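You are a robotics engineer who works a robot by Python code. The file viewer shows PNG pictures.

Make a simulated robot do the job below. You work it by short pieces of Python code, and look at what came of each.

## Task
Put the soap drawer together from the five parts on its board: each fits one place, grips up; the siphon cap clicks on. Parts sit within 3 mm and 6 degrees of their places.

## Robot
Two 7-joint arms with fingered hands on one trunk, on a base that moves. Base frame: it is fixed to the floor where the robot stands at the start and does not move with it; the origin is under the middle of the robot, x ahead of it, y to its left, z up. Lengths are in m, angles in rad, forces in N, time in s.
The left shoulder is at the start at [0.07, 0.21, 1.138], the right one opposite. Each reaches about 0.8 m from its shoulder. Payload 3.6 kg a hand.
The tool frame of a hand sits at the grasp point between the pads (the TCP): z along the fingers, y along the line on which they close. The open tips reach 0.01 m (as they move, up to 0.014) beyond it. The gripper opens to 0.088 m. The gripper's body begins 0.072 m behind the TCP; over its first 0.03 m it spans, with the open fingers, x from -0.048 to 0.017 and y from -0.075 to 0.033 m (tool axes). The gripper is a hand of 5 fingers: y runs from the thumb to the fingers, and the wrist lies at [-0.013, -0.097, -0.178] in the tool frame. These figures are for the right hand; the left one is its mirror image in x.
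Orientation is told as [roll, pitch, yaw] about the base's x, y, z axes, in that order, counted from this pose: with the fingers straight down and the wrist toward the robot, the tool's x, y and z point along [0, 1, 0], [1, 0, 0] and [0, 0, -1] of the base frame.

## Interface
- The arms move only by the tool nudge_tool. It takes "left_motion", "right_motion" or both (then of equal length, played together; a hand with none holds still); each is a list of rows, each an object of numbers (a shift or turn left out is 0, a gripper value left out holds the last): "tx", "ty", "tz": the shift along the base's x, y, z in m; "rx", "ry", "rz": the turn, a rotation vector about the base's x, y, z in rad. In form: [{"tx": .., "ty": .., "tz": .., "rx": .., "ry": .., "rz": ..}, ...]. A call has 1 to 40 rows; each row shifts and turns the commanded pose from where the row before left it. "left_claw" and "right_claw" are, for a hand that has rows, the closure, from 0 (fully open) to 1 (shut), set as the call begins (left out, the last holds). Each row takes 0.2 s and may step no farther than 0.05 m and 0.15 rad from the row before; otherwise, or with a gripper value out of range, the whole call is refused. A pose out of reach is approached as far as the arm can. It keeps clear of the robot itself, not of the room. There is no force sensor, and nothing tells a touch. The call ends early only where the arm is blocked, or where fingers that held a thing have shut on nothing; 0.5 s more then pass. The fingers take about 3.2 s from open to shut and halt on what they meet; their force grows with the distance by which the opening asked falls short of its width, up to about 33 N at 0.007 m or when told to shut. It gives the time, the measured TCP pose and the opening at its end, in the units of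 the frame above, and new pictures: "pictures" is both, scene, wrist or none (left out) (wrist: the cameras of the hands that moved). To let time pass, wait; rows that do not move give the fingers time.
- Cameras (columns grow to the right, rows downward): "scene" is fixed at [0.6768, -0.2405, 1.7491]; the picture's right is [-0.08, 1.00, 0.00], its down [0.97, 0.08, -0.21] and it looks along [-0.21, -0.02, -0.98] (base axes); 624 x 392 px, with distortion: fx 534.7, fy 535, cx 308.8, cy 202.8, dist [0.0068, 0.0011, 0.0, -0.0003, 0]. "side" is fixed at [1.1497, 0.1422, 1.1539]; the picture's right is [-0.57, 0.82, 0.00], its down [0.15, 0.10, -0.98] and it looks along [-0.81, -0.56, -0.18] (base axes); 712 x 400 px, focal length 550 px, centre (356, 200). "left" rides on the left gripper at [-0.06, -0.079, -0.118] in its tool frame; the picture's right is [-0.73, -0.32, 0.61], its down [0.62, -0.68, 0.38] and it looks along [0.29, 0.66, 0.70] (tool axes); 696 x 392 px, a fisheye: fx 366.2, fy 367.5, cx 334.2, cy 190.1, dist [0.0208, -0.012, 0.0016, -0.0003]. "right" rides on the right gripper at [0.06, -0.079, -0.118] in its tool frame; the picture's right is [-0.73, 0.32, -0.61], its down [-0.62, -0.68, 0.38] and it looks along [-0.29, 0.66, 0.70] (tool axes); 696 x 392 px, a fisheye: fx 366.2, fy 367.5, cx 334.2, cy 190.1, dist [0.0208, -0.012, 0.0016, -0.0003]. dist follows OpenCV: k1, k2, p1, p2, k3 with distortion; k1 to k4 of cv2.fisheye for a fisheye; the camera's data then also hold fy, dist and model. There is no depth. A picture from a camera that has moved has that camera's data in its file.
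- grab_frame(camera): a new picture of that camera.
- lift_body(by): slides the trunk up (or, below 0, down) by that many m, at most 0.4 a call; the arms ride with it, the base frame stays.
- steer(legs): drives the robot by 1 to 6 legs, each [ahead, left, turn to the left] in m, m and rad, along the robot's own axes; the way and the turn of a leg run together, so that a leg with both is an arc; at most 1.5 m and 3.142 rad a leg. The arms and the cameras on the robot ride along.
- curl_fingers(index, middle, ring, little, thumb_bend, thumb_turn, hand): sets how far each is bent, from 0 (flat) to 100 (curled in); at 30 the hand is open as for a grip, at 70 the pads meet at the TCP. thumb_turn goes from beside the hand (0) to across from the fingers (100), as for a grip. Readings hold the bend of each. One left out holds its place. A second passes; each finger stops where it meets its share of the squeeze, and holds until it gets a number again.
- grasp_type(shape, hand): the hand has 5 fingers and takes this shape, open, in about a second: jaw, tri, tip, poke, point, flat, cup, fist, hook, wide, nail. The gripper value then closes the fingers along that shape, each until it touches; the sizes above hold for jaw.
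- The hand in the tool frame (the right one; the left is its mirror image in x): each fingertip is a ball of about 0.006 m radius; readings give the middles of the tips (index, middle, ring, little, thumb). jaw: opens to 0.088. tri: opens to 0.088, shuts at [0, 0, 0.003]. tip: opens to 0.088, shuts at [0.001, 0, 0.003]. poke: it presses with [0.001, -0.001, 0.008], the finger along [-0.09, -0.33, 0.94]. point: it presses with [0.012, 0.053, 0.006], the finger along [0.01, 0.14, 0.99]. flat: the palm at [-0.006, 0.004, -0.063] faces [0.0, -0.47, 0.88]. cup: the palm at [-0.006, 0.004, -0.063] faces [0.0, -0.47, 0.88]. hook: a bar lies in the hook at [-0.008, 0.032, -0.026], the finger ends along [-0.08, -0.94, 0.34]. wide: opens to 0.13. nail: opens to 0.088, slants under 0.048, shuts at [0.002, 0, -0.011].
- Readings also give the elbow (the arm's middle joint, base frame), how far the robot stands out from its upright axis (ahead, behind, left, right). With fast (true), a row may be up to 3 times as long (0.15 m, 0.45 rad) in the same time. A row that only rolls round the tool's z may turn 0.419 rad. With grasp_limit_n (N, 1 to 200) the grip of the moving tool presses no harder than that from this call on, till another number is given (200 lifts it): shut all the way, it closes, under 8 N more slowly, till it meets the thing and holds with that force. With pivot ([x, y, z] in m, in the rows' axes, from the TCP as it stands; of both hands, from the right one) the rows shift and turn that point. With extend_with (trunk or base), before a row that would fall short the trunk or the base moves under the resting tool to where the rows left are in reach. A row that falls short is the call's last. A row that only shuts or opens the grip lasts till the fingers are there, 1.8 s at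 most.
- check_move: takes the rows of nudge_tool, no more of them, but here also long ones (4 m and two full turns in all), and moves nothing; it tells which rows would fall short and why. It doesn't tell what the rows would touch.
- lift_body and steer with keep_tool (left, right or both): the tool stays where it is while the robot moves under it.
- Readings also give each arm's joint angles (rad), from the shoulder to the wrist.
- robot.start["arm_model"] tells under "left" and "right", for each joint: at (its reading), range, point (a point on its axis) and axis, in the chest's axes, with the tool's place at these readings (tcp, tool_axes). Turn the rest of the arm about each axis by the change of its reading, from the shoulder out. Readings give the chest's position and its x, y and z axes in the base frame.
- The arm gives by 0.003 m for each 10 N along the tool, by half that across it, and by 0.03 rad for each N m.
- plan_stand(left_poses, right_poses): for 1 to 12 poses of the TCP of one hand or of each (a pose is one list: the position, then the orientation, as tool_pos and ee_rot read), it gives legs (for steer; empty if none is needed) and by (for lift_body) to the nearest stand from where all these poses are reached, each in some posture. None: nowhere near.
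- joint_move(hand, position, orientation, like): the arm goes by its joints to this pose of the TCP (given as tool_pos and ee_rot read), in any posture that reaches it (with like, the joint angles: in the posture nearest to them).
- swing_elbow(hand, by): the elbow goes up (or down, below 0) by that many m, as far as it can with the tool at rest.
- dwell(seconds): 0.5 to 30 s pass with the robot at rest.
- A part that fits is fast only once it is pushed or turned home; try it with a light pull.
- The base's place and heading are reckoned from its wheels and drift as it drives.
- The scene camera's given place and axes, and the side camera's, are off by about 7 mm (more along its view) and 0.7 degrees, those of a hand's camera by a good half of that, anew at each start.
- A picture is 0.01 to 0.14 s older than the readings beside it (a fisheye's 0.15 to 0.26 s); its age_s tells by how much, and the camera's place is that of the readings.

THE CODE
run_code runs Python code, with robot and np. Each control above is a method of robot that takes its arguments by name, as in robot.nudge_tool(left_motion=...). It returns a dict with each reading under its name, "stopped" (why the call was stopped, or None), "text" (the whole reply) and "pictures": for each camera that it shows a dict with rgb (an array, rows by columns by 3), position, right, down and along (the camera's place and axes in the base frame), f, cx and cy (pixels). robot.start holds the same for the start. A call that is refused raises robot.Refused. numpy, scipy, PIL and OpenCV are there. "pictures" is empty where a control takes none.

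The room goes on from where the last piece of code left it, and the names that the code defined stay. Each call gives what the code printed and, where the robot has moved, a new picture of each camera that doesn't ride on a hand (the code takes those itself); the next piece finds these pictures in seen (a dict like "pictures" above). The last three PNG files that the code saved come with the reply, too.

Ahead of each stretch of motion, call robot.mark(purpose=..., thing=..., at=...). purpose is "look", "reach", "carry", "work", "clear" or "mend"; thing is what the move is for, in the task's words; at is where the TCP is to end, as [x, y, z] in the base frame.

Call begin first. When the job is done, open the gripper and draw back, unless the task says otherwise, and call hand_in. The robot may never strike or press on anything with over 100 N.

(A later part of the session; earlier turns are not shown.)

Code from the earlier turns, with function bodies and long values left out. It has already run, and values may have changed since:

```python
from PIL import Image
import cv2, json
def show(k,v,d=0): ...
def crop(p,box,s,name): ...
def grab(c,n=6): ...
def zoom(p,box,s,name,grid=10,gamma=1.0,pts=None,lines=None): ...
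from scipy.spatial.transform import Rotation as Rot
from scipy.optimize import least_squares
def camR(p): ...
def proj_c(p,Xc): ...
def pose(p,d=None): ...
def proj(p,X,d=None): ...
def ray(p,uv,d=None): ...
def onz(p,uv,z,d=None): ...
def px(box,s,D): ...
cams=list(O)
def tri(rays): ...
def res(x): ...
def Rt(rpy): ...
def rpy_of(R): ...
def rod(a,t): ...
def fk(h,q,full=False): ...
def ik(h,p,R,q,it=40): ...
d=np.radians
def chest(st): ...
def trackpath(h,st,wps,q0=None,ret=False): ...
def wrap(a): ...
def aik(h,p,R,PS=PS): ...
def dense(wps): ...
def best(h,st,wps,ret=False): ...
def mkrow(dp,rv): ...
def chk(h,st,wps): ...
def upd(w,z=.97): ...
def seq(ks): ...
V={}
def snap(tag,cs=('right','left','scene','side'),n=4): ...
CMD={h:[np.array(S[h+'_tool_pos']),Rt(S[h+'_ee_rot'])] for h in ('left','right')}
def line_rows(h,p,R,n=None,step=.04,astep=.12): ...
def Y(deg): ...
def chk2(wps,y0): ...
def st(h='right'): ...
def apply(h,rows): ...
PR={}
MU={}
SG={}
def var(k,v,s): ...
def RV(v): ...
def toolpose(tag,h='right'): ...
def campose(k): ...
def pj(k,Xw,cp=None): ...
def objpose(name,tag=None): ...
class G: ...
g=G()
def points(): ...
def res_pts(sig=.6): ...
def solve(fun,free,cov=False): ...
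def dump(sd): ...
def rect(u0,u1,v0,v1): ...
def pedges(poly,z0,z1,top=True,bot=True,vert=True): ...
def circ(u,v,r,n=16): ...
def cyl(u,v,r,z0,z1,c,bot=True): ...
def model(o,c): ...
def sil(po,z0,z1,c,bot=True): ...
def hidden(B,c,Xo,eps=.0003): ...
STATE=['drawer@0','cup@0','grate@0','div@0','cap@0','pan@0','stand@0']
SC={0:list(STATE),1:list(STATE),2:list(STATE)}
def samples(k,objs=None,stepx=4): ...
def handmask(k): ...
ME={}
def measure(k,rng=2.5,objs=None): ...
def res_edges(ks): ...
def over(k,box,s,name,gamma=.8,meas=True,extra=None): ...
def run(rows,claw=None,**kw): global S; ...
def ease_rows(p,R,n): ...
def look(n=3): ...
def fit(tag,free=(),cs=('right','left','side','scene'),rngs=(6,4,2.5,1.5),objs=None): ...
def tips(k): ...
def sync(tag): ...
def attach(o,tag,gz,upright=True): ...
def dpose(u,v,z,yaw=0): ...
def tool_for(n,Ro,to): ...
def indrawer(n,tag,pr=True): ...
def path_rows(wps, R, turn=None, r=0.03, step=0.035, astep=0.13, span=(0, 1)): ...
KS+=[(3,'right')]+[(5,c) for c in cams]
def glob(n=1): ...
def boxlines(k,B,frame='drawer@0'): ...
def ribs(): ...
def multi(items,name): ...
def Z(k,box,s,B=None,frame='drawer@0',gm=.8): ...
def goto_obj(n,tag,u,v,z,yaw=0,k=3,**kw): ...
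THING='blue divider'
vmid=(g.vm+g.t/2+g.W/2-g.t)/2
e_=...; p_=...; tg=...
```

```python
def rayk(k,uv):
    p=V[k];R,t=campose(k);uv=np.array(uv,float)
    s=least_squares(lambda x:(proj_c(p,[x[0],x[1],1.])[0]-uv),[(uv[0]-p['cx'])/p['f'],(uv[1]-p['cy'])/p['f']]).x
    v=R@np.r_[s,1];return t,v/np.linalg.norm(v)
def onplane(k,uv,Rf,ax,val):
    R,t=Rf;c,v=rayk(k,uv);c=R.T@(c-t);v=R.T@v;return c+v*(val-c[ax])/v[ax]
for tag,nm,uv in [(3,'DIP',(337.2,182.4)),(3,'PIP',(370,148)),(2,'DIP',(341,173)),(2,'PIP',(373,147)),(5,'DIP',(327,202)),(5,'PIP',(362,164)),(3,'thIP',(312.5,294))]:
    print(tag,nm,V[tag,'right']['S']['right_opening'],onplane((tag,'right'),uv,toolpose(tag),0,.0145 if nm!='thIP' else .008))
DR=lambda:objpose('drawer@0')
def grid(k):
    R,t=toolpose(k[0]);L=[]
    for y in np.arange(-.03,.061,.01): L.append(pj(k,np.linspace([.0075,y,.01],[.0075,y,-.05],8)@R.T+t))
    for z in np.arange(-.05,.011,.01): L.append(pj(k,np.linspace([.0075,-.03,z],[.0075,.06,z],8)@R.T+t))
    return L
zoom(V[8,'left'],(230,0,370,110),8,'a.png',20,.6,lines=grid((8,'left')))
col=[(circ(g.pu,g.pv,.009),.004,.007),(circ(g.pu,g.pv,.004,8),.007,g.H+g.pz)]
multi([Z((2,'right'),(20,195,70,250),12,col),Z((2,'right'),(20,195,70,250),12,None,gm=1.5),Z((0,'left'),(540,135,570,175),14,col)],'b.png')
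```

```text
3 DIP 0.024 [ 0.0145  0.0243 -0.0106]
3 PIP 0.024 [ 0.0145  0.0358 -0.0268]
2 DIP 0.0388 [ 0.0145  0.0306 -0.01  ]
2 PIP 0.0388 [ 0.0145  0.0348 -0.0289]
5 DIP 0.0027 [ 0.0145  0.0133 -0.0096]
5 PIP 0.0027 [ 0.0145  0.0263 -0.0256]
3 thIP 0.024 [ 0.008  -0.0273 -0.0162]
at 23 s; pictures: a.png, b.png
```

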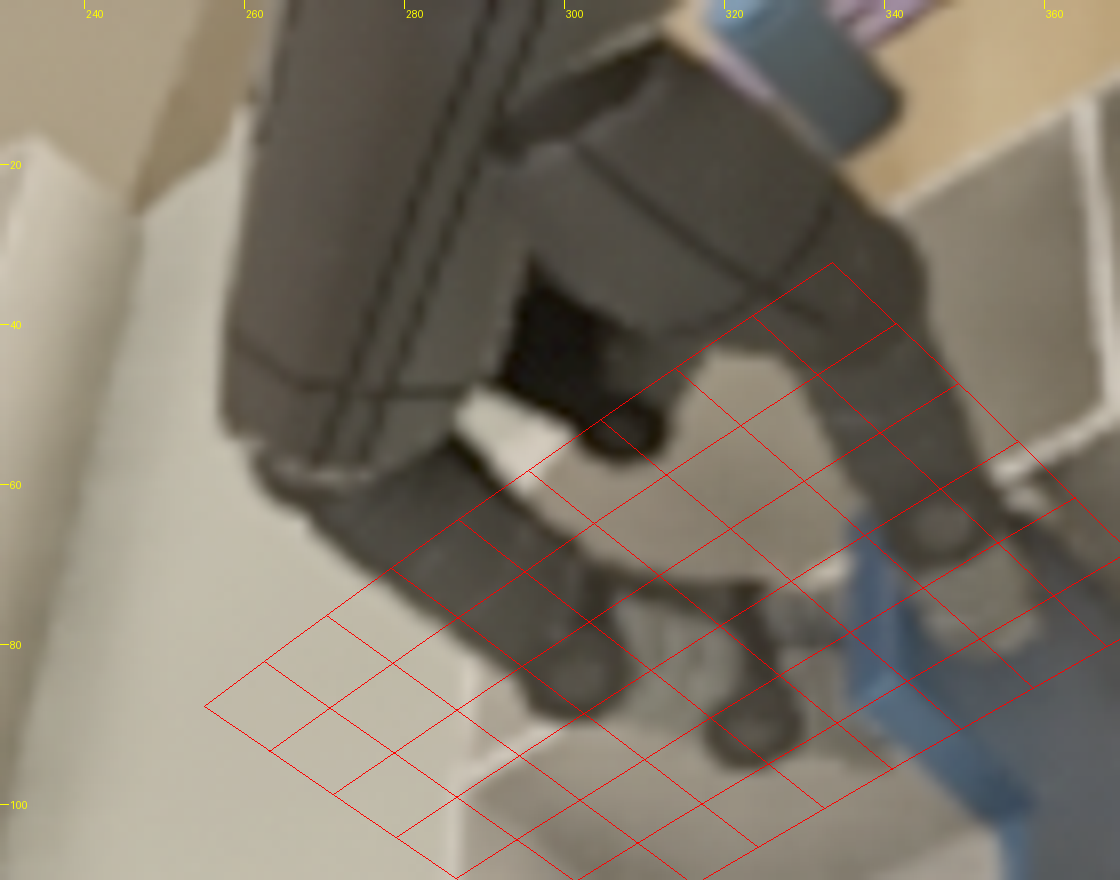

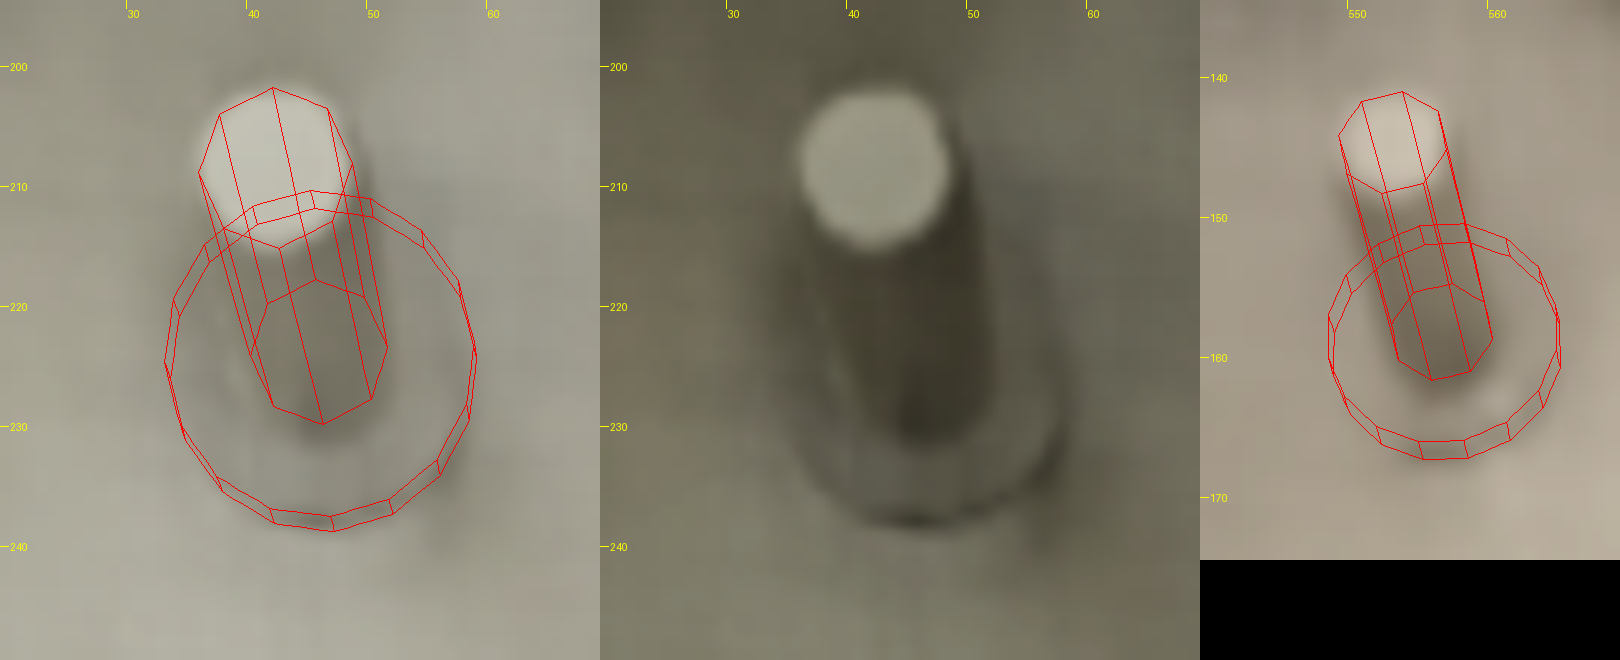

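```python
Z0=mkrow([0,0,0],[0,0,0])
def detach(o,u,v,z,yaw=0):
    R,t=dpose(u,v,z,yaw);var(o+'@p',np.r_[t-[0,0,g.zb],0,0,PR['drawer@0'][5]+yaw],np.array([.002,.002,.004,.04,.04,.04]));STATE[STATE.index(o+'@h')]=o+'@p'
p0=CMD['right'][0].copy()
robot.mark(purpose='clear',thing='blue divider',at=[p0[0],p0[1],.94])
run([Z0],claw=.62)
detach('div',.1295,vmid,.005)
cp_=objpose('cap@0')[1];THING='siphon cap'
p=cp_+[-.0005,0,.057]
rows=path_rows([[p0[0],p0[1],.955],[p[0],p[1],.935],p],Y(0),r=.035)
robot.mark(purpose='reach',thing=THING,at=p.tolist())
run(rows)
tg=look();fit(tg,['div@p']);indrawer('div@p',tg)
multi([lambda n:over((tg,'right'),(200,150,420,370),3.5,n,.7),lambda n:over((tg,'side'),(340,310,440,400),7,n,.7)],'a.png');over((tg,'left'),(290,20,420,140),7,'c.png',.7)
```

```text
t 24.8 None pos [0.6941, -0.1297, 0.9029] rot [-0.86  1.89 -6.25] open 0.0333 q [1.255, 0.337, -1.934, 1.497, 0.604, -1.199, 1.845] chest [0.1521, -0.1588, 1.3278]
   cmd [ 0.693  -0.1306  0.9   ] [-0.36  1.83 -6.43] tips [[0.0071, 0.0226, 0.0034], [-0.0072, 0.0224, 0.0028], [0.0001, -0.0231, 0.0031]]
t 28.3 None pos [0.7146, -0.3696, 0.889] rot [-0.29 -0.11  0.4 ] open 0.0338 q [1.278, 0.962, -2.044, 1.665, 0.389, -0.728, 1.651] chest [0.1527, -0.16, 1.3284]
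   cmd [ 0.715  -0.3699  0.889 ] [0. 0. 0.] tips [[0.0071, 0.0226, 0.0034], [-0.0072, 0.0224, 0.0028], [0.0001, -0.0231, 0.0031]]
tag 9 rms 0.61 tool [ 0.7157 -0.3695  0.8901] [-0.11 -0.17  0.32] tool-cmd mm [0.7 0.4 1.1] [-0.11 -0.17  0.32] sd [0.1 0.1 0.1]
   div@p [ 0.6928 -0.1303  0.0046 -0.0026 -0.0078 -0.1422] sd [0.0002 0.0002 0.0001 0.0043 0.0039 0.0046]
div@p in drawer mm [130.49  34.58   4.56] deg [-0.15 -0.44 -0.29]
at 28 s; pictures: scene, side, a.png, c.png
```

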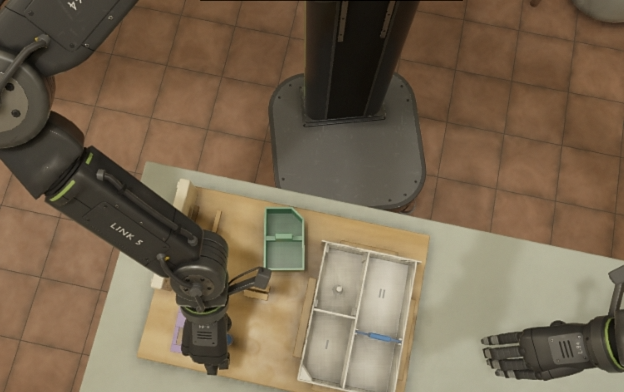

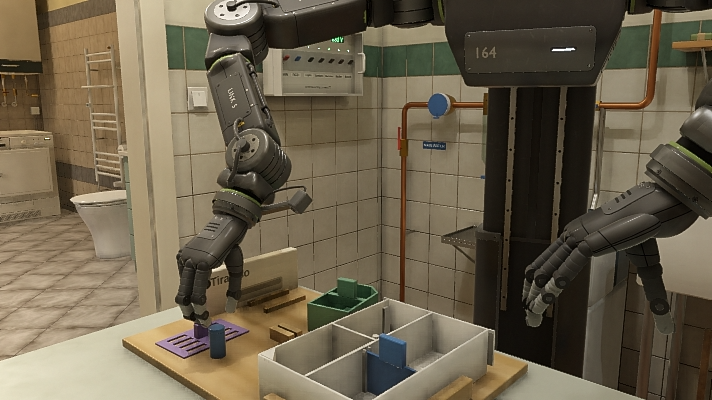

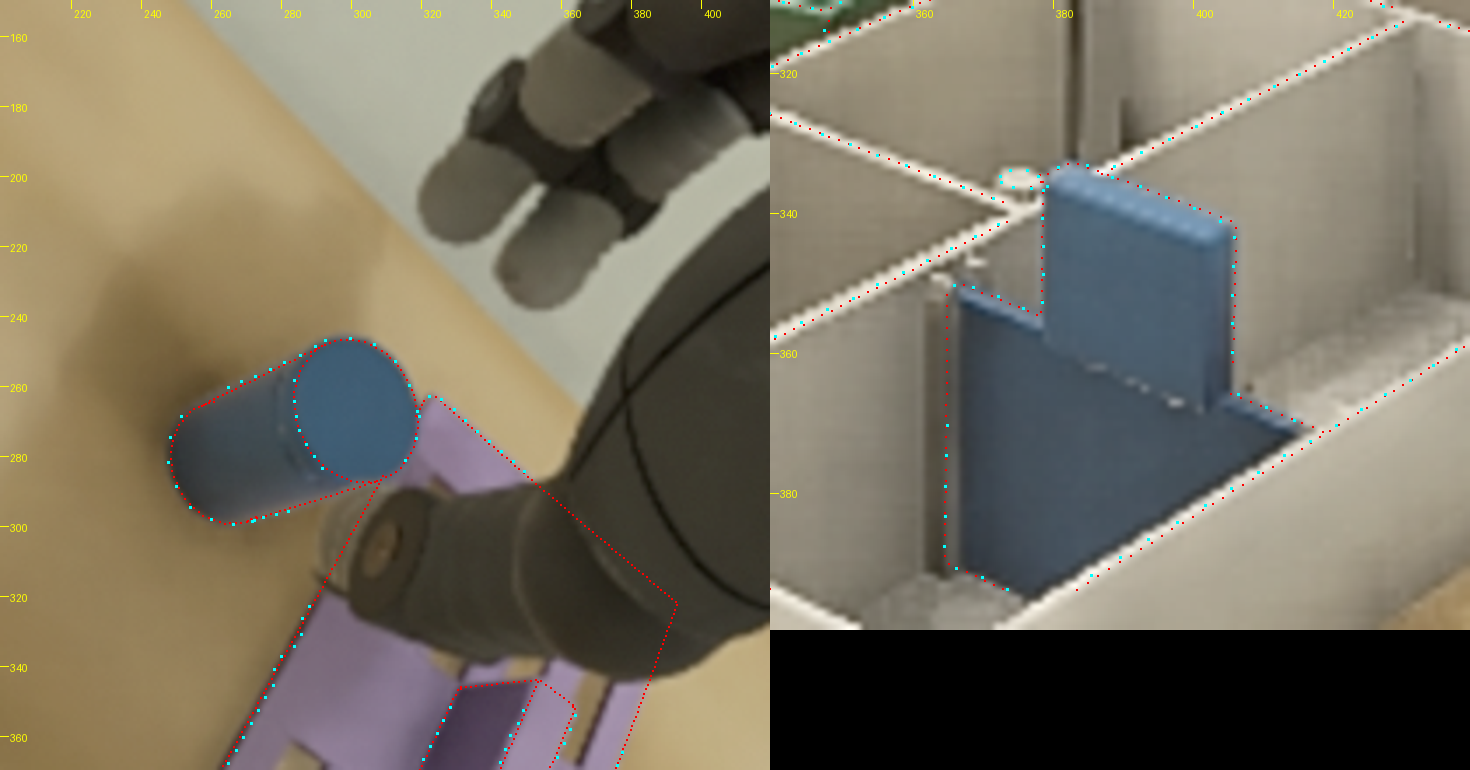

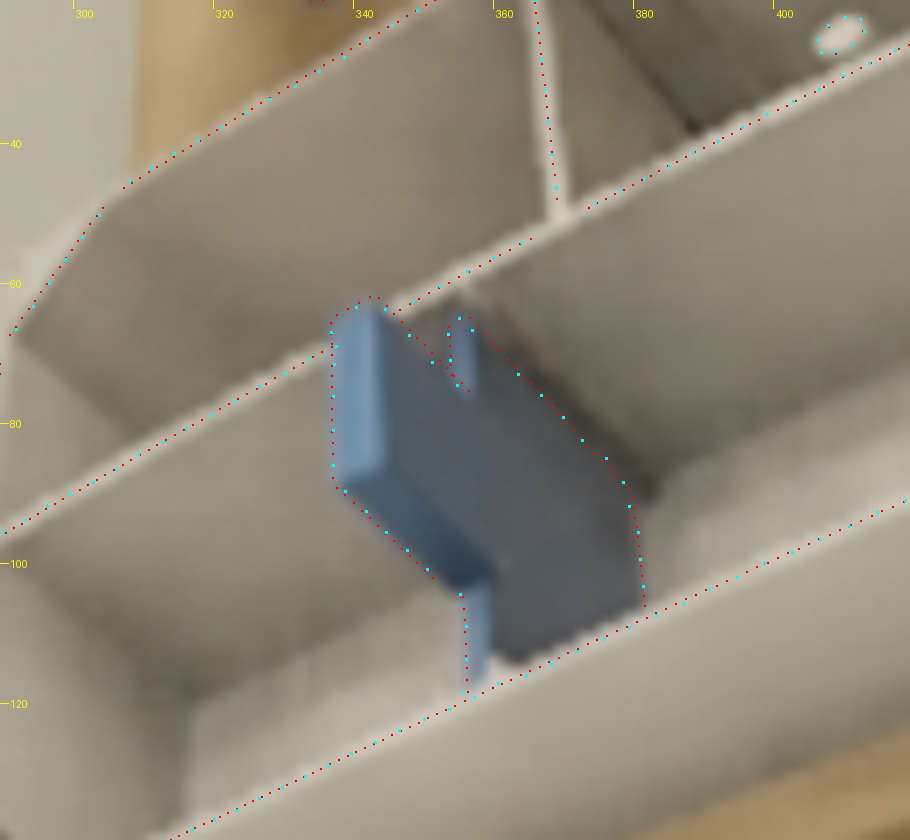

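```python
sync(tg)
p=cp_+[-.0008,-.0003,.0308]
robot.mark(purpose='reach',thing=THING,at=p.tolist())
run(ease_rows(p,Y(0),4),claw=.66)
run([Z0],claw=1.0,grasp_limit_n=15)
attach('cap',tg,.028);PR['cap@h'][5]=0;MU['cap@h'][5]=0;SG['cap@h'][5]=1e-4;SG['cap@h'][3:5]=.08
tg=look();fit(tg,['cap@h'],cs=('right','side','left'))
multi([lambda n:over((tg,'right'),(220,170,420,370),4,n,.7,extra=tips((tg,'right'))),lambda n:over((tg,'side'),(170,280,260,380),7,n,.7)],'a.png')
```

```text
t 29.6 None pos [0.7143, -0.3703, 0.8618] rot [-0.06  0.   -0.06] open 0.0285 q [1.199, 0.922, -2.019, 1.588, 0.332, -0.7, 1.7] chest [0.1526, -0.16, 1.3284]
   cmd [ 0.7147 -0.3702  0.8628] [-0.  0.  0.] tips [[0.0066, 0.0212, 0.0046], [-0.0075, 0.0211, 0.0031], [0.0005, -0.0209, 0.0028]]
t 31.3 None pos [0.7142, -0.3704, 0.8616] rot [-0.06  0.   -0.06] open 0.0125 q [1.199, 0.922, -2.019, 1.588, 0.332, -0.7, 1.7] chest [0.1526, -0.16, 1.3284]
   cmd [ 0.7147 -0.3702  0.8628] [-0.  0.  0.] tips [[0.0065, 0.0102, 0.0038], [-0.007, 0.0118, 0.003], [-0.0001, -0.0141, 0.0026]]
tag 10 rms 0.60 tool [ 0.7138 -0.3697  0.8605] [-0.12 -0.04 -0.34] tool-cmd mm [-0.8  0.4 -2.3] [-0.12 -0.04 -0.34] sd [0.1 0.1 0.1]
   cap@h [-0.0007  0.0009  0.0002 -0.0808  0.027  -0.    ] sd [0.0001 0.0001 0.0002 0.0047 0.0037 0.0001]
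at 31 s; pictures: scene, side, a.png
```

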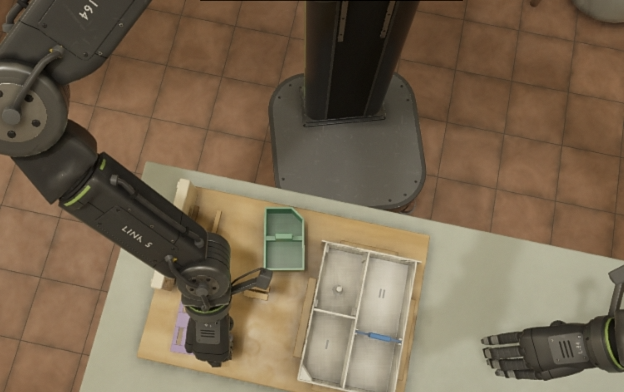

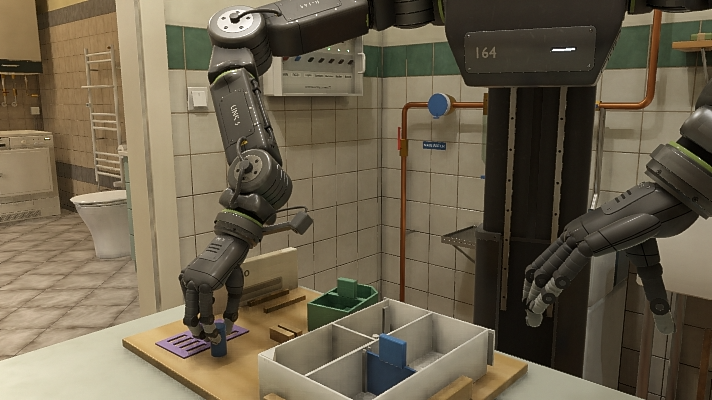

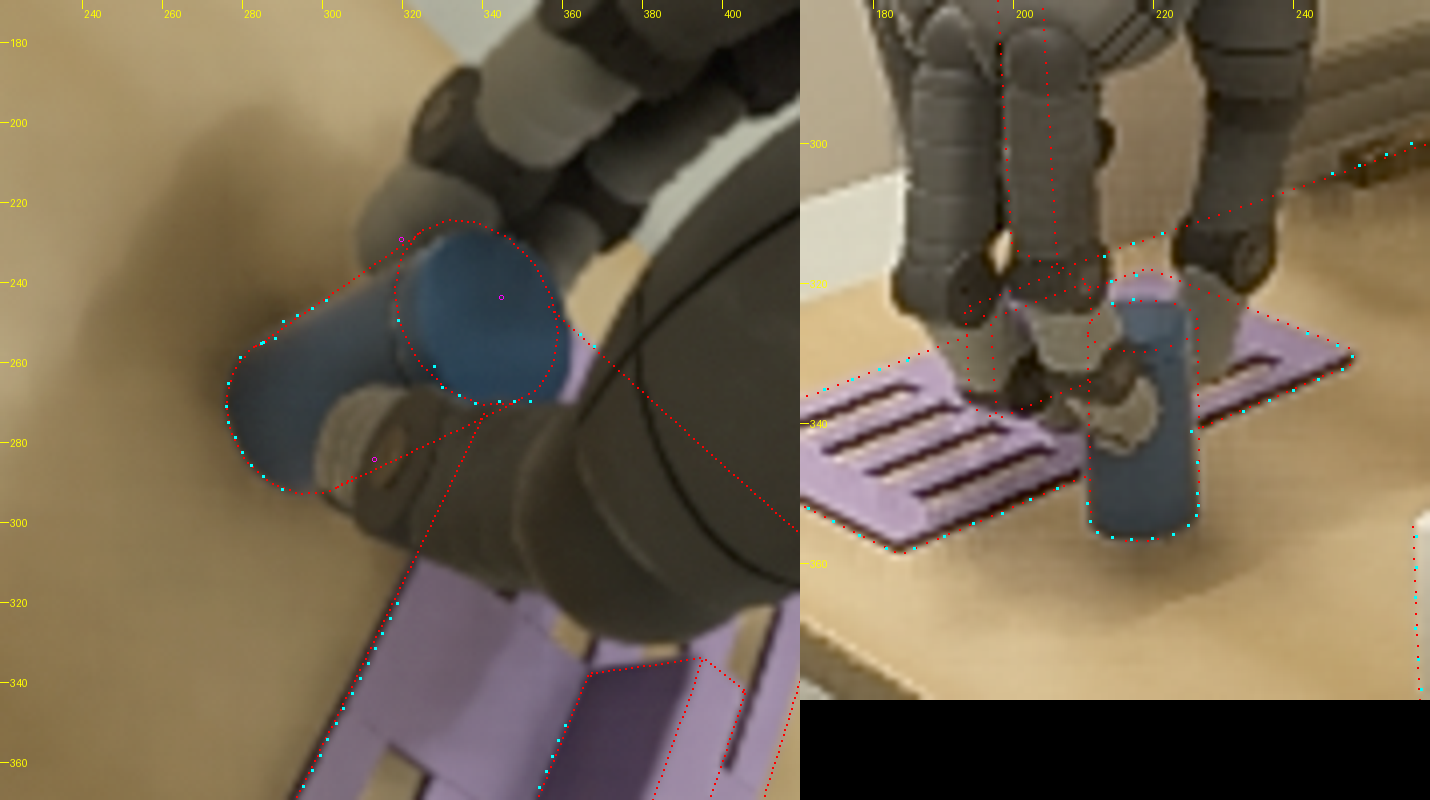

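```python
_hm=handmask;UN={}
def handmask(k):
    m=_hm(k)
    for n in SC[k[0]]:
        for poly in UN.get((n,k[1]),[]): cv2.fillPoly(m,[np.array(poly,np.int32)],0)
    return m
UN['cap@h','right']=[[(305,238),(322,228),(335,220),(355,228),(367,250),(364,268),(335,266),(320,260),(300,260)]]
PR['cap@h']=np.array([-.0002,0,.0018,0,0,0.])
fit(tg,['cap@h'],cs=('right','side','left'),rngs=(4,3,2,1.5))
multi([lambda n:over((tg,'right'),(260,200,380,320),6,n,.7,extra=tips((tg,'right'))),lambda n:over((tg,'side'),(170,280,260,380),7,n,.7)],'b.png')
p=dpose(g.pu,g.pv,g.H+g.pz+.006+.0265)[1];p0=CMD['right'][0].copy()
robot.mark(purpose='carry',thing=THING,at=p.tolist())
run(path_rows([[p0[0],p0[1],.94],[p[0],p[1],.94],p],Y(-5),r=.025))
tg=look();fit(tg,['cap@h']);indrawer('cap@h',tg);print(g.pu,g.pv,g.H+g.pz)
multi([lambda n:over((tg,'right'),(220,190,400,340),5,n,.7),lambda n:over((tg,'side'),(345,280,405,360),9,n,.7)],'a.png');over((tg,'left'),(350,0,450,60),9,'c.png',.7)
```

```text
tag 10 rms 0.60 tool [ 0.7139 -0.3697  0.8604] [-0.09  0.01 -0.34] tool-cmd mm [-0.8  0.5 -2.4] [-0.09  0.01 -0.34] sd [0.1 0.1 0.1]
   cap@h [-0.0005 -0.0005  0.0005 -0.0161  0.0343  0.    ] sd [0.0001 0.0001 0.0002 0.0035 0.0041 0.0001]
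t 34.6 None pos [0.6208, -0.1939, 0.9007] rot [-0.06  0.34 -5.04] open 0.0115 q [1.215, 0.576, -2.002, 1.892, 0.384, -1.321, 2.004] chest [0.1518, -0.1587, 1.329]
   cmd [ 0.6225 -0.1941  0.9006] [ 0.  0. -5.] tips [[0.0064, 0.01, 0.0041], [-0.007, 0.0118, 0.003], [0.0024, -0.0118, 0.0021]]
tag 11 rms 0.53 tool [ 0.6203 -0.1946  0.9008] [ 0.11  0.33 -4.99] tool-cmd mm [-2.2 -0.5  0.3] [0.14 0.32 0.  ] sd [0.1 0.1 0.1]
   cap@h [ 0.0016 -0.001  -0.0013 -0.0061  0.1283  0.    ] sd [0.0001 0.0001 0.0002 0.0035 0.0046 0.0001]
cap@h in drawer mm [ 65.32 -40.33  39.73] deg [-0.24  7.69  2.85]
0.06951991237838227 -0.03831909204997053 0.03597080520195757
at 35 s; pictures: scene, side, b.png, a.png, c.png
```

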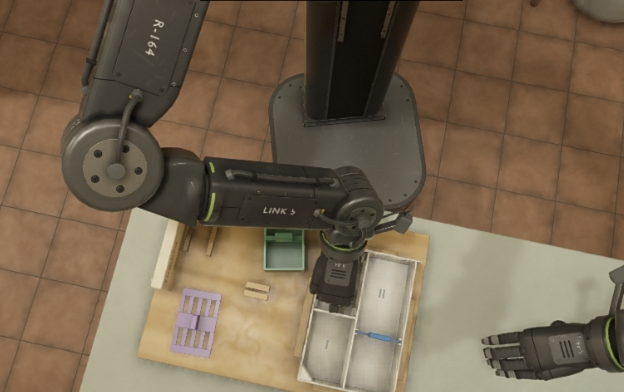

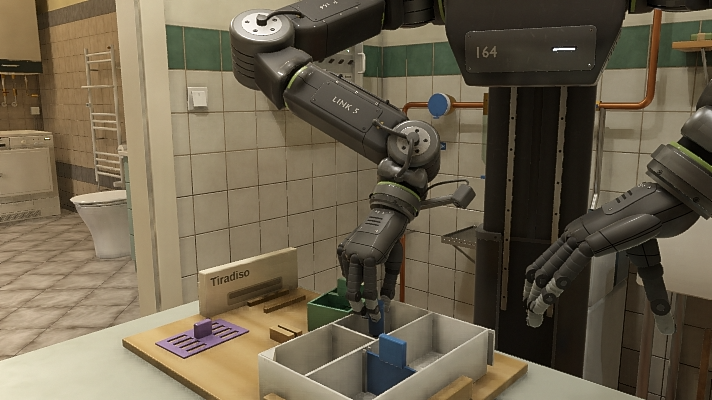

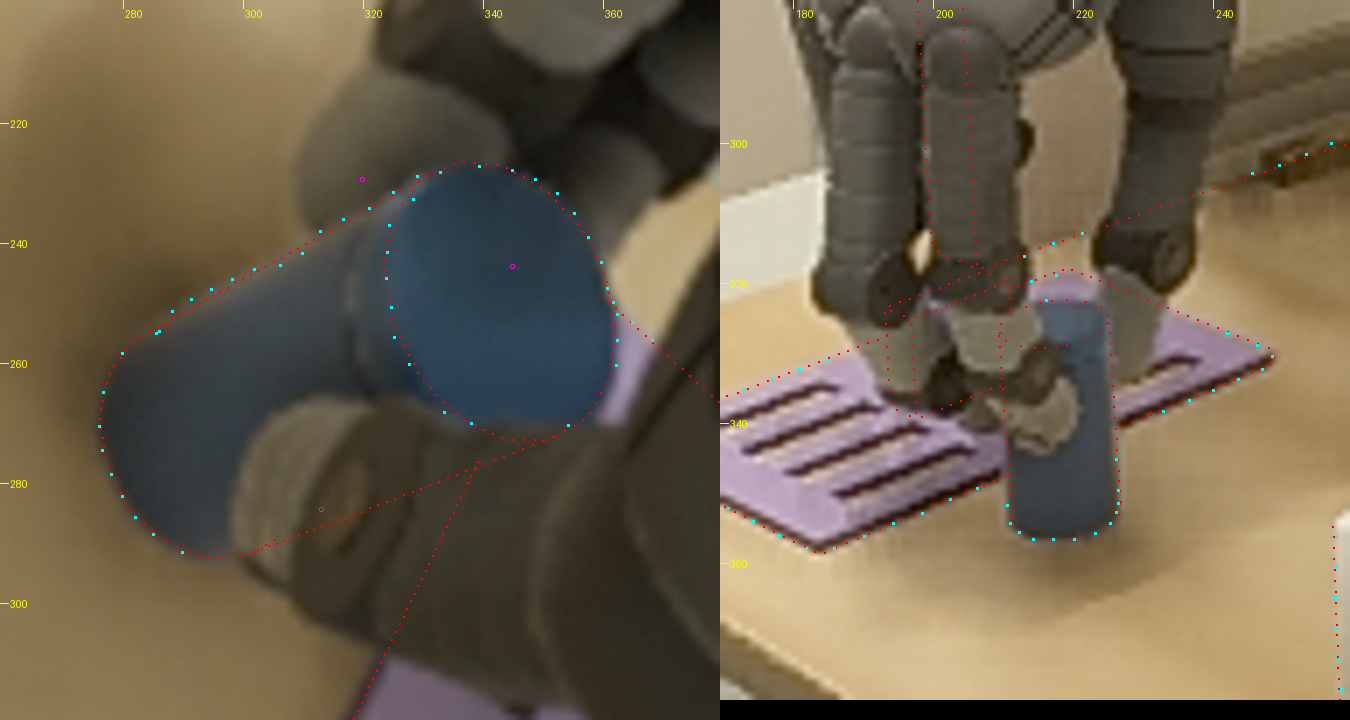

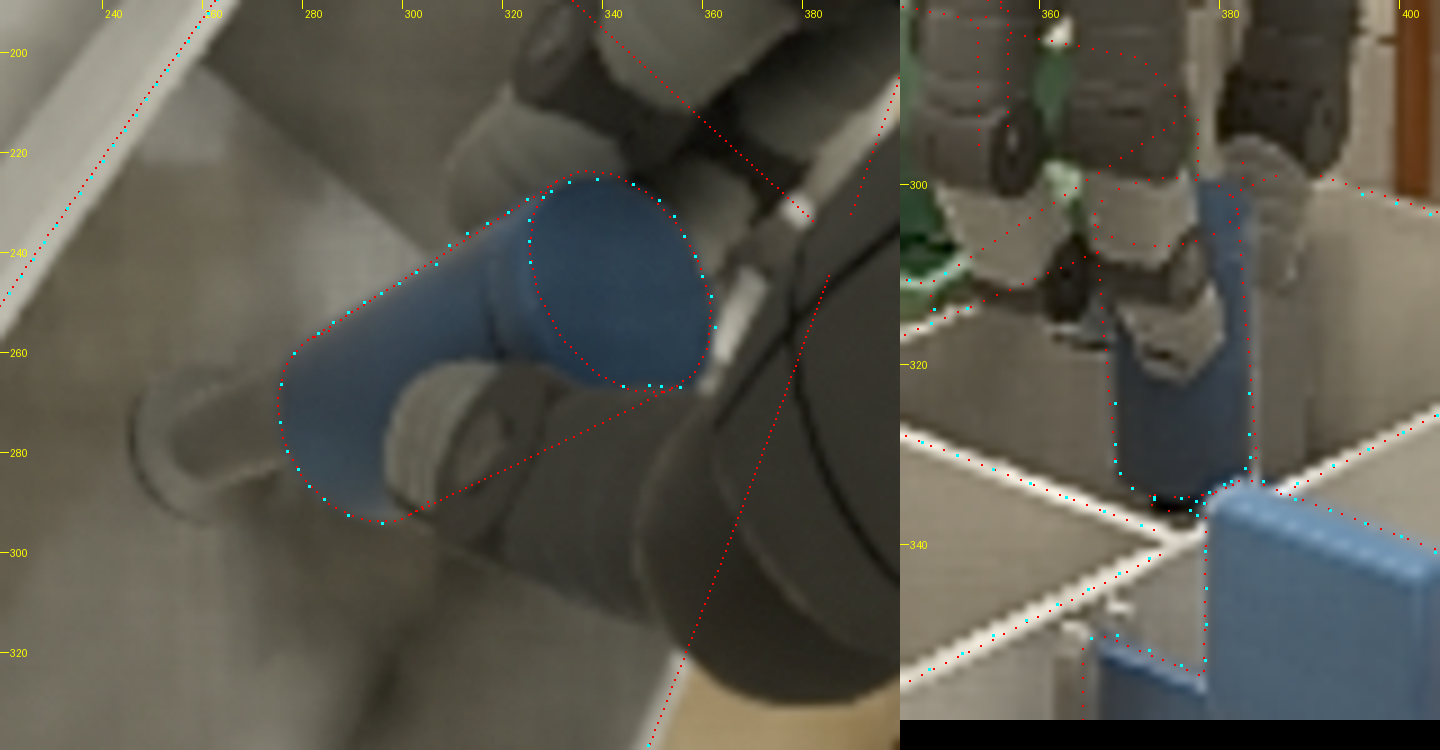

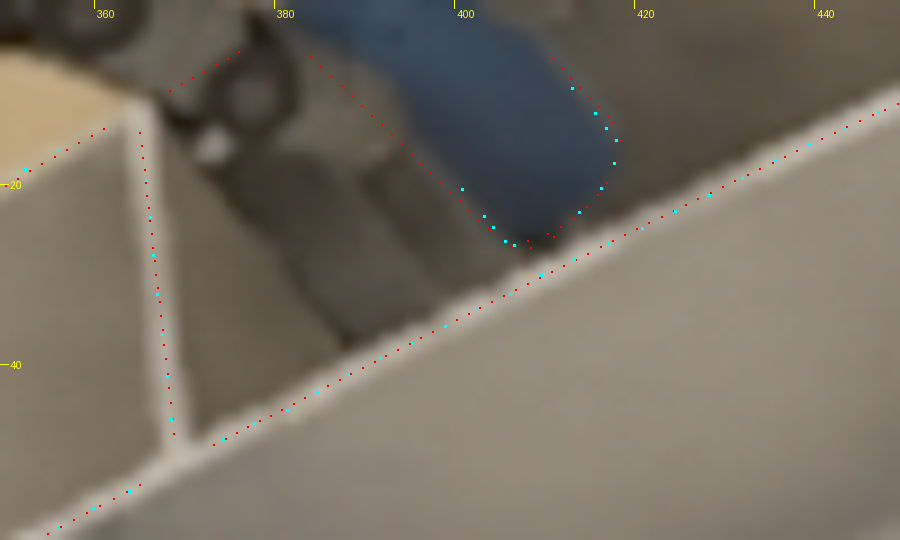

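```python
goto_obj('cap@h',tg,g.pu,g.pv,g.H+g.pz+.002,yaw=d(2.85),k=4)
tg=look();fit(tg,['cap@h']);indrawer('cap@h',tg);print(g.pu,g.pv,g.H+g.pz)
multi([lambda n:over((tg,'right'),(220,190,400,340),5,n,.7),lambda n:over((tg,'side'),(345,280,405,360),9,n,.7)],'a.png');over((tg,'left'),(350,0,450,60),9,'c.png',.7)
```

```text
move mm [ 0.5  1.6 -1.7] [-0.44 -7.68 -0.02]
t 35.9 None pos [0.6222, -0.1937, 0.8988] rot [-0.06 -7.51 -4.98] open 0.0113 q [1.171, 0.553, -2.03, 1.906, 0.211, -1.417, 2.086] chest [0.1517, -0.1586, 1.329]
   cmd [ 0.6208 -0.193   0.8991] [ 0.35 -7.36 -5.03] tips [[0.0076, 0.0102, 0.003], [-0.0066, 0.0108, 0.002], [0.0009, -0.0131, 0.0021]]
tag 12 rms 0.53 tool [ 0.6215 -0.1937  0.898 ] [ 0.11 -7.16 -4.87] tool-cmd mm [ 0.7 -0.7 -1.1] [-0.22  0.22  0.13] sd [0.  0.  0.1]
   cap@h [ 0.0014 -0.0016 -0.0016 -0.0057  0.0792 -0.    ] sd [0.0002 0.0001 0.0002 0.0035 0.0056 0.0001]
cap@h in drawer mm [ 71.39 -39.6   36.49] deg [-0.21 -2.61  2.98]
0.06951991237838227 -0.03831909204997053 0.03597080520195757
at 36 s; pictures: scene, side, a.png, c.png
```

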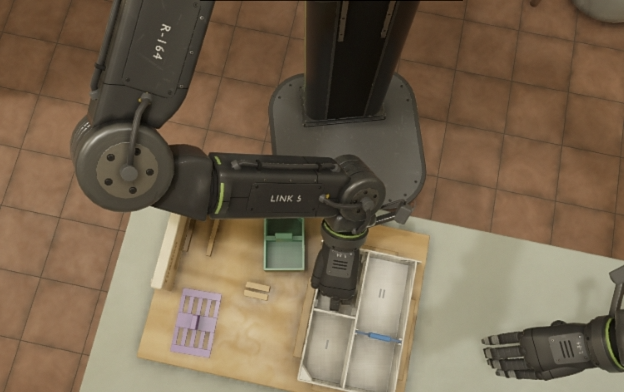

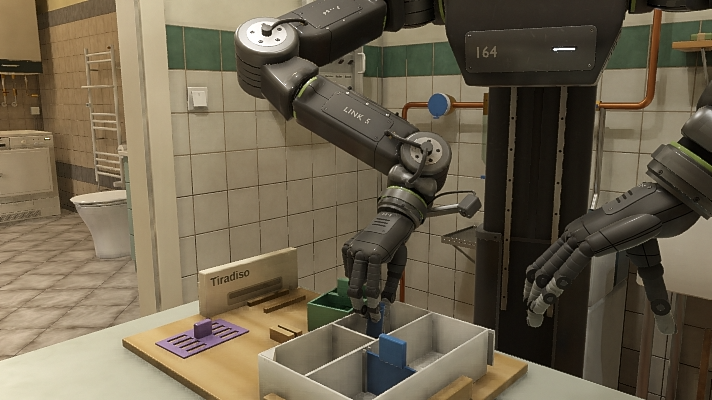

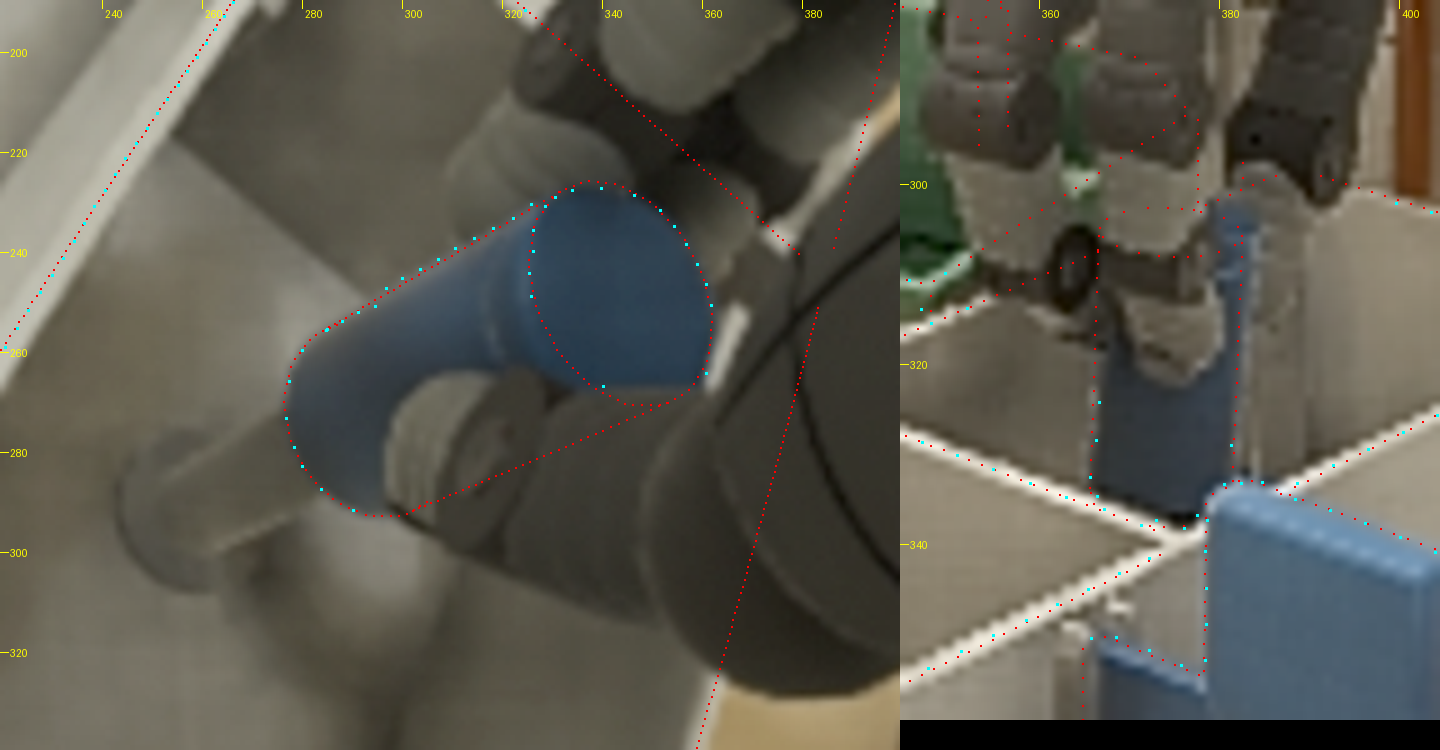

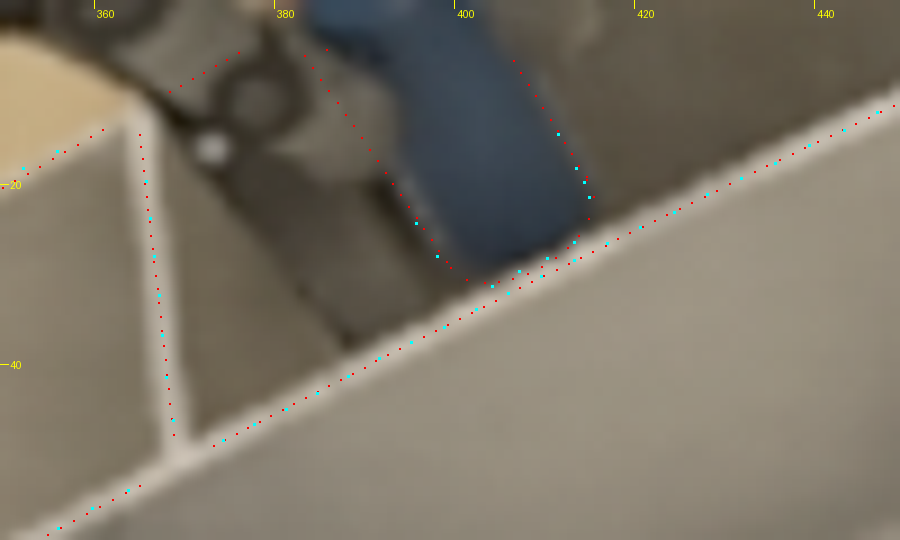

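```python
_meas=measure
CH={'cap':lambda a:(a[...,2]-a[...,0])*3}
def measure(k,rng=2.5,objs=None):
    _meas(k,rng,objs);keep=ME[k];rgb=V[k]['rgb']
    for n in SC[k[0]]:
        o=n.split('@')[0]
        if o in CH and '@0' not in n and not(objs and n not in objs):
            ch=np.clip(CH[o](rgb.astype(float))+120,0,255);V[k]['rgb']=np.repeat(ch[...,None],3,2)
            try:_meas(k,rng,[n])
            finally:V[k]['rgb']=rgb
            keep.pop(n,None);keep.update(ME[k])
    ME[k]=keep
for t_ in (11,12):
    fit(t_,['cap@h'],cs=('right','left','side'),rngs=(3,2.5,2));indrawer('cap@h',t_)
multi([lambda n:over((tg,'right'),(260,210,380,310),6,n,.7),lambda n:over((tg,'side'),(355,290,395,350),10,n,.7),lambda n:over((tg,'left'),(380,0,430,50),10,n,.7)],'a.png')
```

```text
tag 11 rms 0.58 tool [ 0.6203 -0.1946  0.9008] [ 0.13  0.32 -4.98] tool-cmd mm [-2.2 -0.5  0.3] [0.16 0.31 0.02] sd [0.  0.1 0.1]
   cap@h [ 0.0005 -0.0003 -0.0008 -0.0311  0.079  -0.    ] sd [0.0001 0.0001 0.0002 0.0034 0.0044 0.0001]
cap@h in drawer mm [ 65.59 -40.33  39.99] deg [-1.66  4.86  2.81]
tag 12 rms 0.59 tool [ 0.6215 -0.1937  0.898 ] [ 0.13 -7.17 -4.85] tool-cmd mm [ 0.7 -0.7 -1.1] [-0.2   0.21  0.15] sd [0.  0.  0.1]
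   cap@h [-0.0003 -0.0007 -0.0004 -0.0465  0.0309  0.    ] sd [0.0001 0.0001 0.0002 0.0035 0.0044 0.0001]
cap@h in drawer mm [ 70.95 -39.82  37.56] deg [-2.53 -5.39  2.97]
at 36 s; pictures: a.png
```

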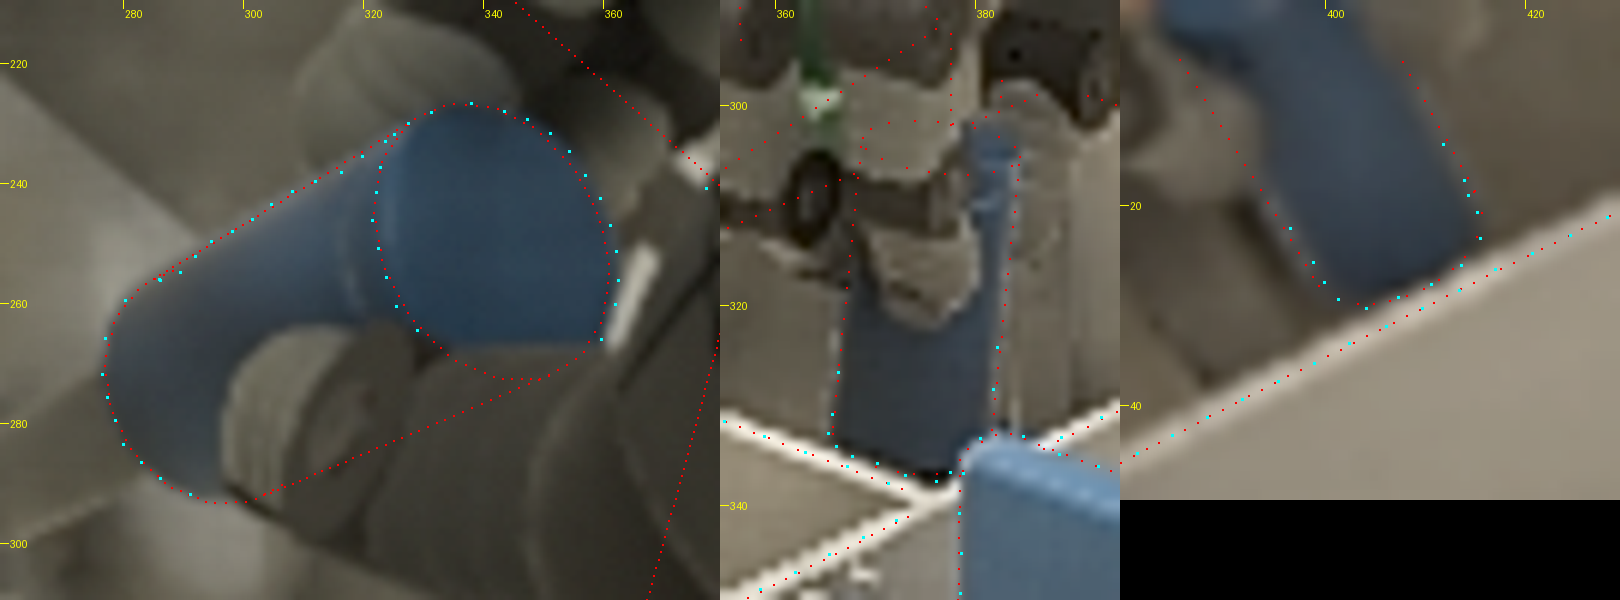

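```python
def cyl(u,v,r,z0,z1,c,bot=True):
    a=np.arctan2(c[1]-v,c[0]-u);b=np.arccos(min(r/np.hypot(c[1]-v,c[0]-u),1));E=[]
    q=lambda x,rr:(u+rr*np.cos(x),v+rr*np.sin(x))
    for lo,hi,z in((a-b,a+b,z0),(a+b,a-b+2*np.pi,z1)):
        xs=np.linspace(lo,hi,9);E+=[(*q(x,r*1.013),z,*q(y,r*1.013),z,0) for x,y in zip(xs[:-1],xs[1:])]
    for x in (a+b,a-b):
        zs=np.linspace(z0,z1,5);E+=[(*q(x,r),s,*q(x,r),e,0) for s,e in zip(zs[:-1],zs[1:])]
    return E
UN['cap@h','left']=[[(397,0),(420,0),(420,28),(396,28),(395,18)]]
for ch in ({'cap':CH['cap']},{}):
  CH0=CH;CH=ch
  for t_ in (11,12):
    fit(t_,['cap@h'],cs=('right','left','side'),rngs=(3,2,1.5) if ch else (2.5,1.2));indrawer('cap@h',t_)
  CH=CH0
fit(12,['cap@h'],cs=('right','left','side'),rngs=(3,2,1.5))
multi([lambda n:over((tg,'right'),(260,210,380,310),6,n,.7),lambda n:over((tg,'side'),(355,290,395,350),10,n,.7),lambda n:over((tg,'left'),(380,0,430,50),10,n,.7)],'a.png')
```

```text
tag 11 rms 0.52 tool [ 0.6202 -0.1946  0.9008] [ 0.12  0.33 -5.  ] tool-cmd mm [-2.2 -0.5  0.3] [0.15 0.32 0.  ] sd [0.1 0.1 0.1]
   cap@h [ 0.0015 -0.0013 -0.0011  0.0137  0.1231 -0.    ] sd [0.0002 0.0001 0.0002 0.006  0.0081 0.0001]
cap@h in drawer mm [ 65.28 -40.09  39.84] deg [0.91 7.39 2.92]
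tag 12 rms 0.52 tool [ 0.6215 -0.1937  0.898 ] [ 0.12 -7.16 -4.86] tool-cmd mm [ 0.7 -0.7 -1.1] [-0.21  0.22  0.13] sd [0.  0.  0.1]
   cap@h [ 0.0006 -0.0014 -0.0008 -0.0101  0.0732  0.    ] sd [0.0002 0.0001 0.0002 0.0051 0.0069 0.0001]
cap@h in drawer mm [ 70.7  -39.54  37.23] deg [-0.46 -2.95  2.98]
tag 11 rms 0.52 tool [ 0.6203 -0.1946  0.9008] [ 0.11  0.33 -5.  ] tool-cmd mm [-2.2 -0.5  0.3] [ 0.14  0.32 -0.  ] sd [0.1 0.1 0.1]
   cap@h [ 0.0017 -0.0016 -0.0014  0.0206  0.128  -0.    ] sd [0.0002 0.0002 0.0002 0.0062 0.0083 0.0001]
cap@h in drawer mm [ 65.38 -40.17  39.63] deg [1.3  7.68 2.94]
tag 12 rms 0.53 tool [ 0.6215 -0.1937  0.898 ] [ 0.1  -7.17 -4.86] tool-cmd mm [ 0.7 -0.7 -1.1] [-0.23  0.21  0.13] sd [0.  0.  0.1]
   cap@h [ 0.0008 -0.0013 -0.001  -0.0156  0.0681 -0.    ] sd [0.0002 0.0001 0.0002 0.0056 0.0074 0.0001]
cap@h in drawer mm [ 71.07 -39.53  37.1 ] deg [-0.79 -3.25  2.97]
tag 12 rms 0.52 tool [ 0.6215 -0.1937  0.898 ] [ 0.11 -7.16 -4.86] tool-cmd mm [ 0.7 -0.7 -1.1] [-0.21  0.22  0.13] sd [0.  0.  0.1]
   cap@h [ 0.0006 -0.0014 -0.0008 -0.0111  0.0737  0.    ] sd [0.0002 0.0001 0.0002 0.0053 0.007  0.0001]
at 36 s; pictures: a.png
```

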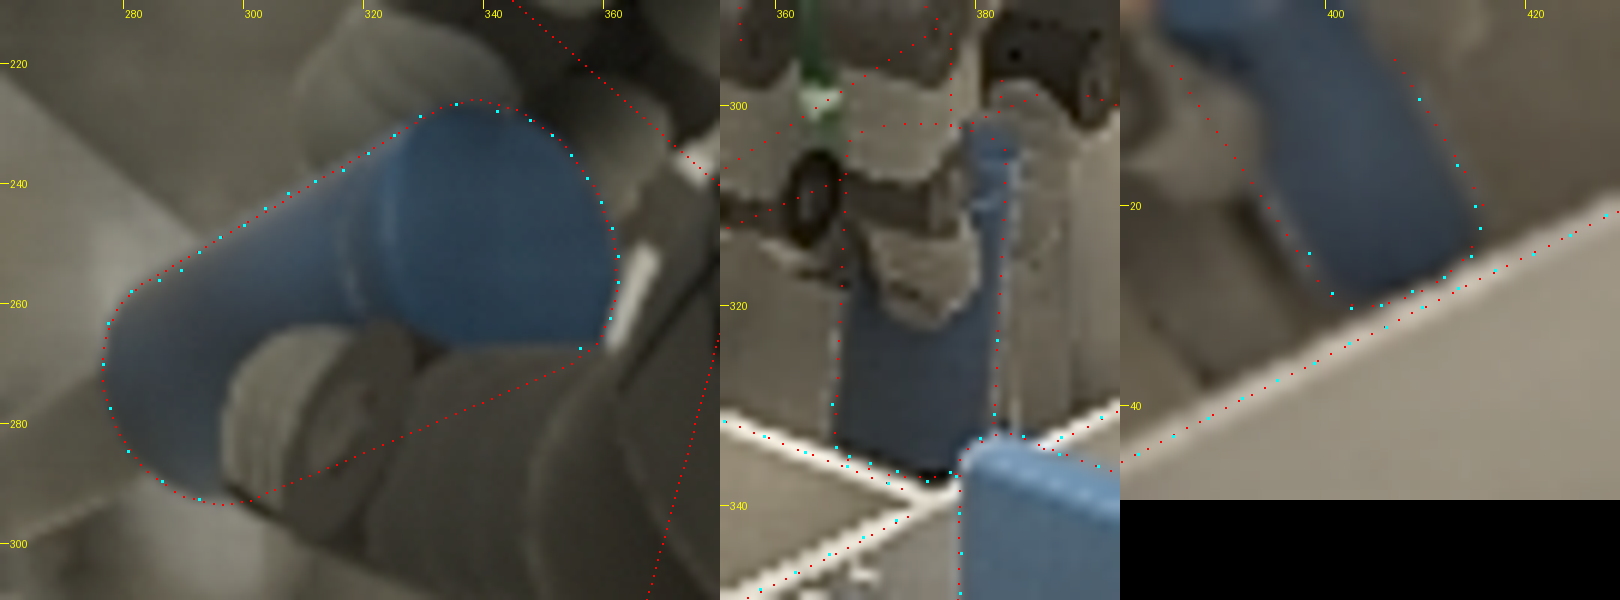

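```python
sync(tg);p1,R1=tool_for('cap@h',*dpose(g.pu,g.pv,g.H+g.pz+.0008,d(4)));p2=p1-[0,0,.018]
r1=ease_rows(p1,R1,2);r2=[mkrow([0,0,-z],[0,0,0]) for z in (.002,.003,.004,.005,.004)]
robot.mark(purpose='carry',thing=THING,at=p2.tolist());run(r1+r2)
tg=look();fit(tg,['cap@h'],cs=('right','left','side'));indrawer('cap@h',tg)
def capshow(): multi([lambda n:over((tg,'right'),(240,180,400,320),5,n,.7),lambda n:over((tg,'side'),(345,290,400,360),8,n,.7),lambda n:over((tg,'left'),(360,0,430,60),6,n,.7)],'a.png')
capshow()
```

```text
t 37.8 None pos [0.6228, -0.1918, 0.8823] rot [ 0.52 -4.53 -4.07] open 0.0111 q [1.157, 0.545, -2.032, 1.848, 0.243, -1.332, 2.068] chest [0.1528, -0.159, 1.328]
   cmd [ 0.6219 -0.1927  0.8796] [ 0.64 -4.23 -3.88] tips [[0.0076, 0.0102, 0.003], [-0.0067, 0.0116, 0.0032], [0.0002, -0.0131, 0.0026]]
tag 13 rms 0.55 tool [ 0.6219 -0.1919  0.8796] [ 0.6  -4.52 -4.13] tool-cmd mm [ 0.   0.8 -0.1] [-0.06 -0.28 -0.25] sd [0.1 0.  0.1]
   cap@h [ 0.001  -0.0022 -0.0013 -0.0249  0.0724 -0.    ] sd [0.0003 0.0002 0.0003 0.0063 0.0088 0.0001]
cap@h in drawer mm [ 70.15 -38.66  18.22] deg [-0.83 -0.36  3.72]
at 38 s; pictures: scene, side, a.png
```

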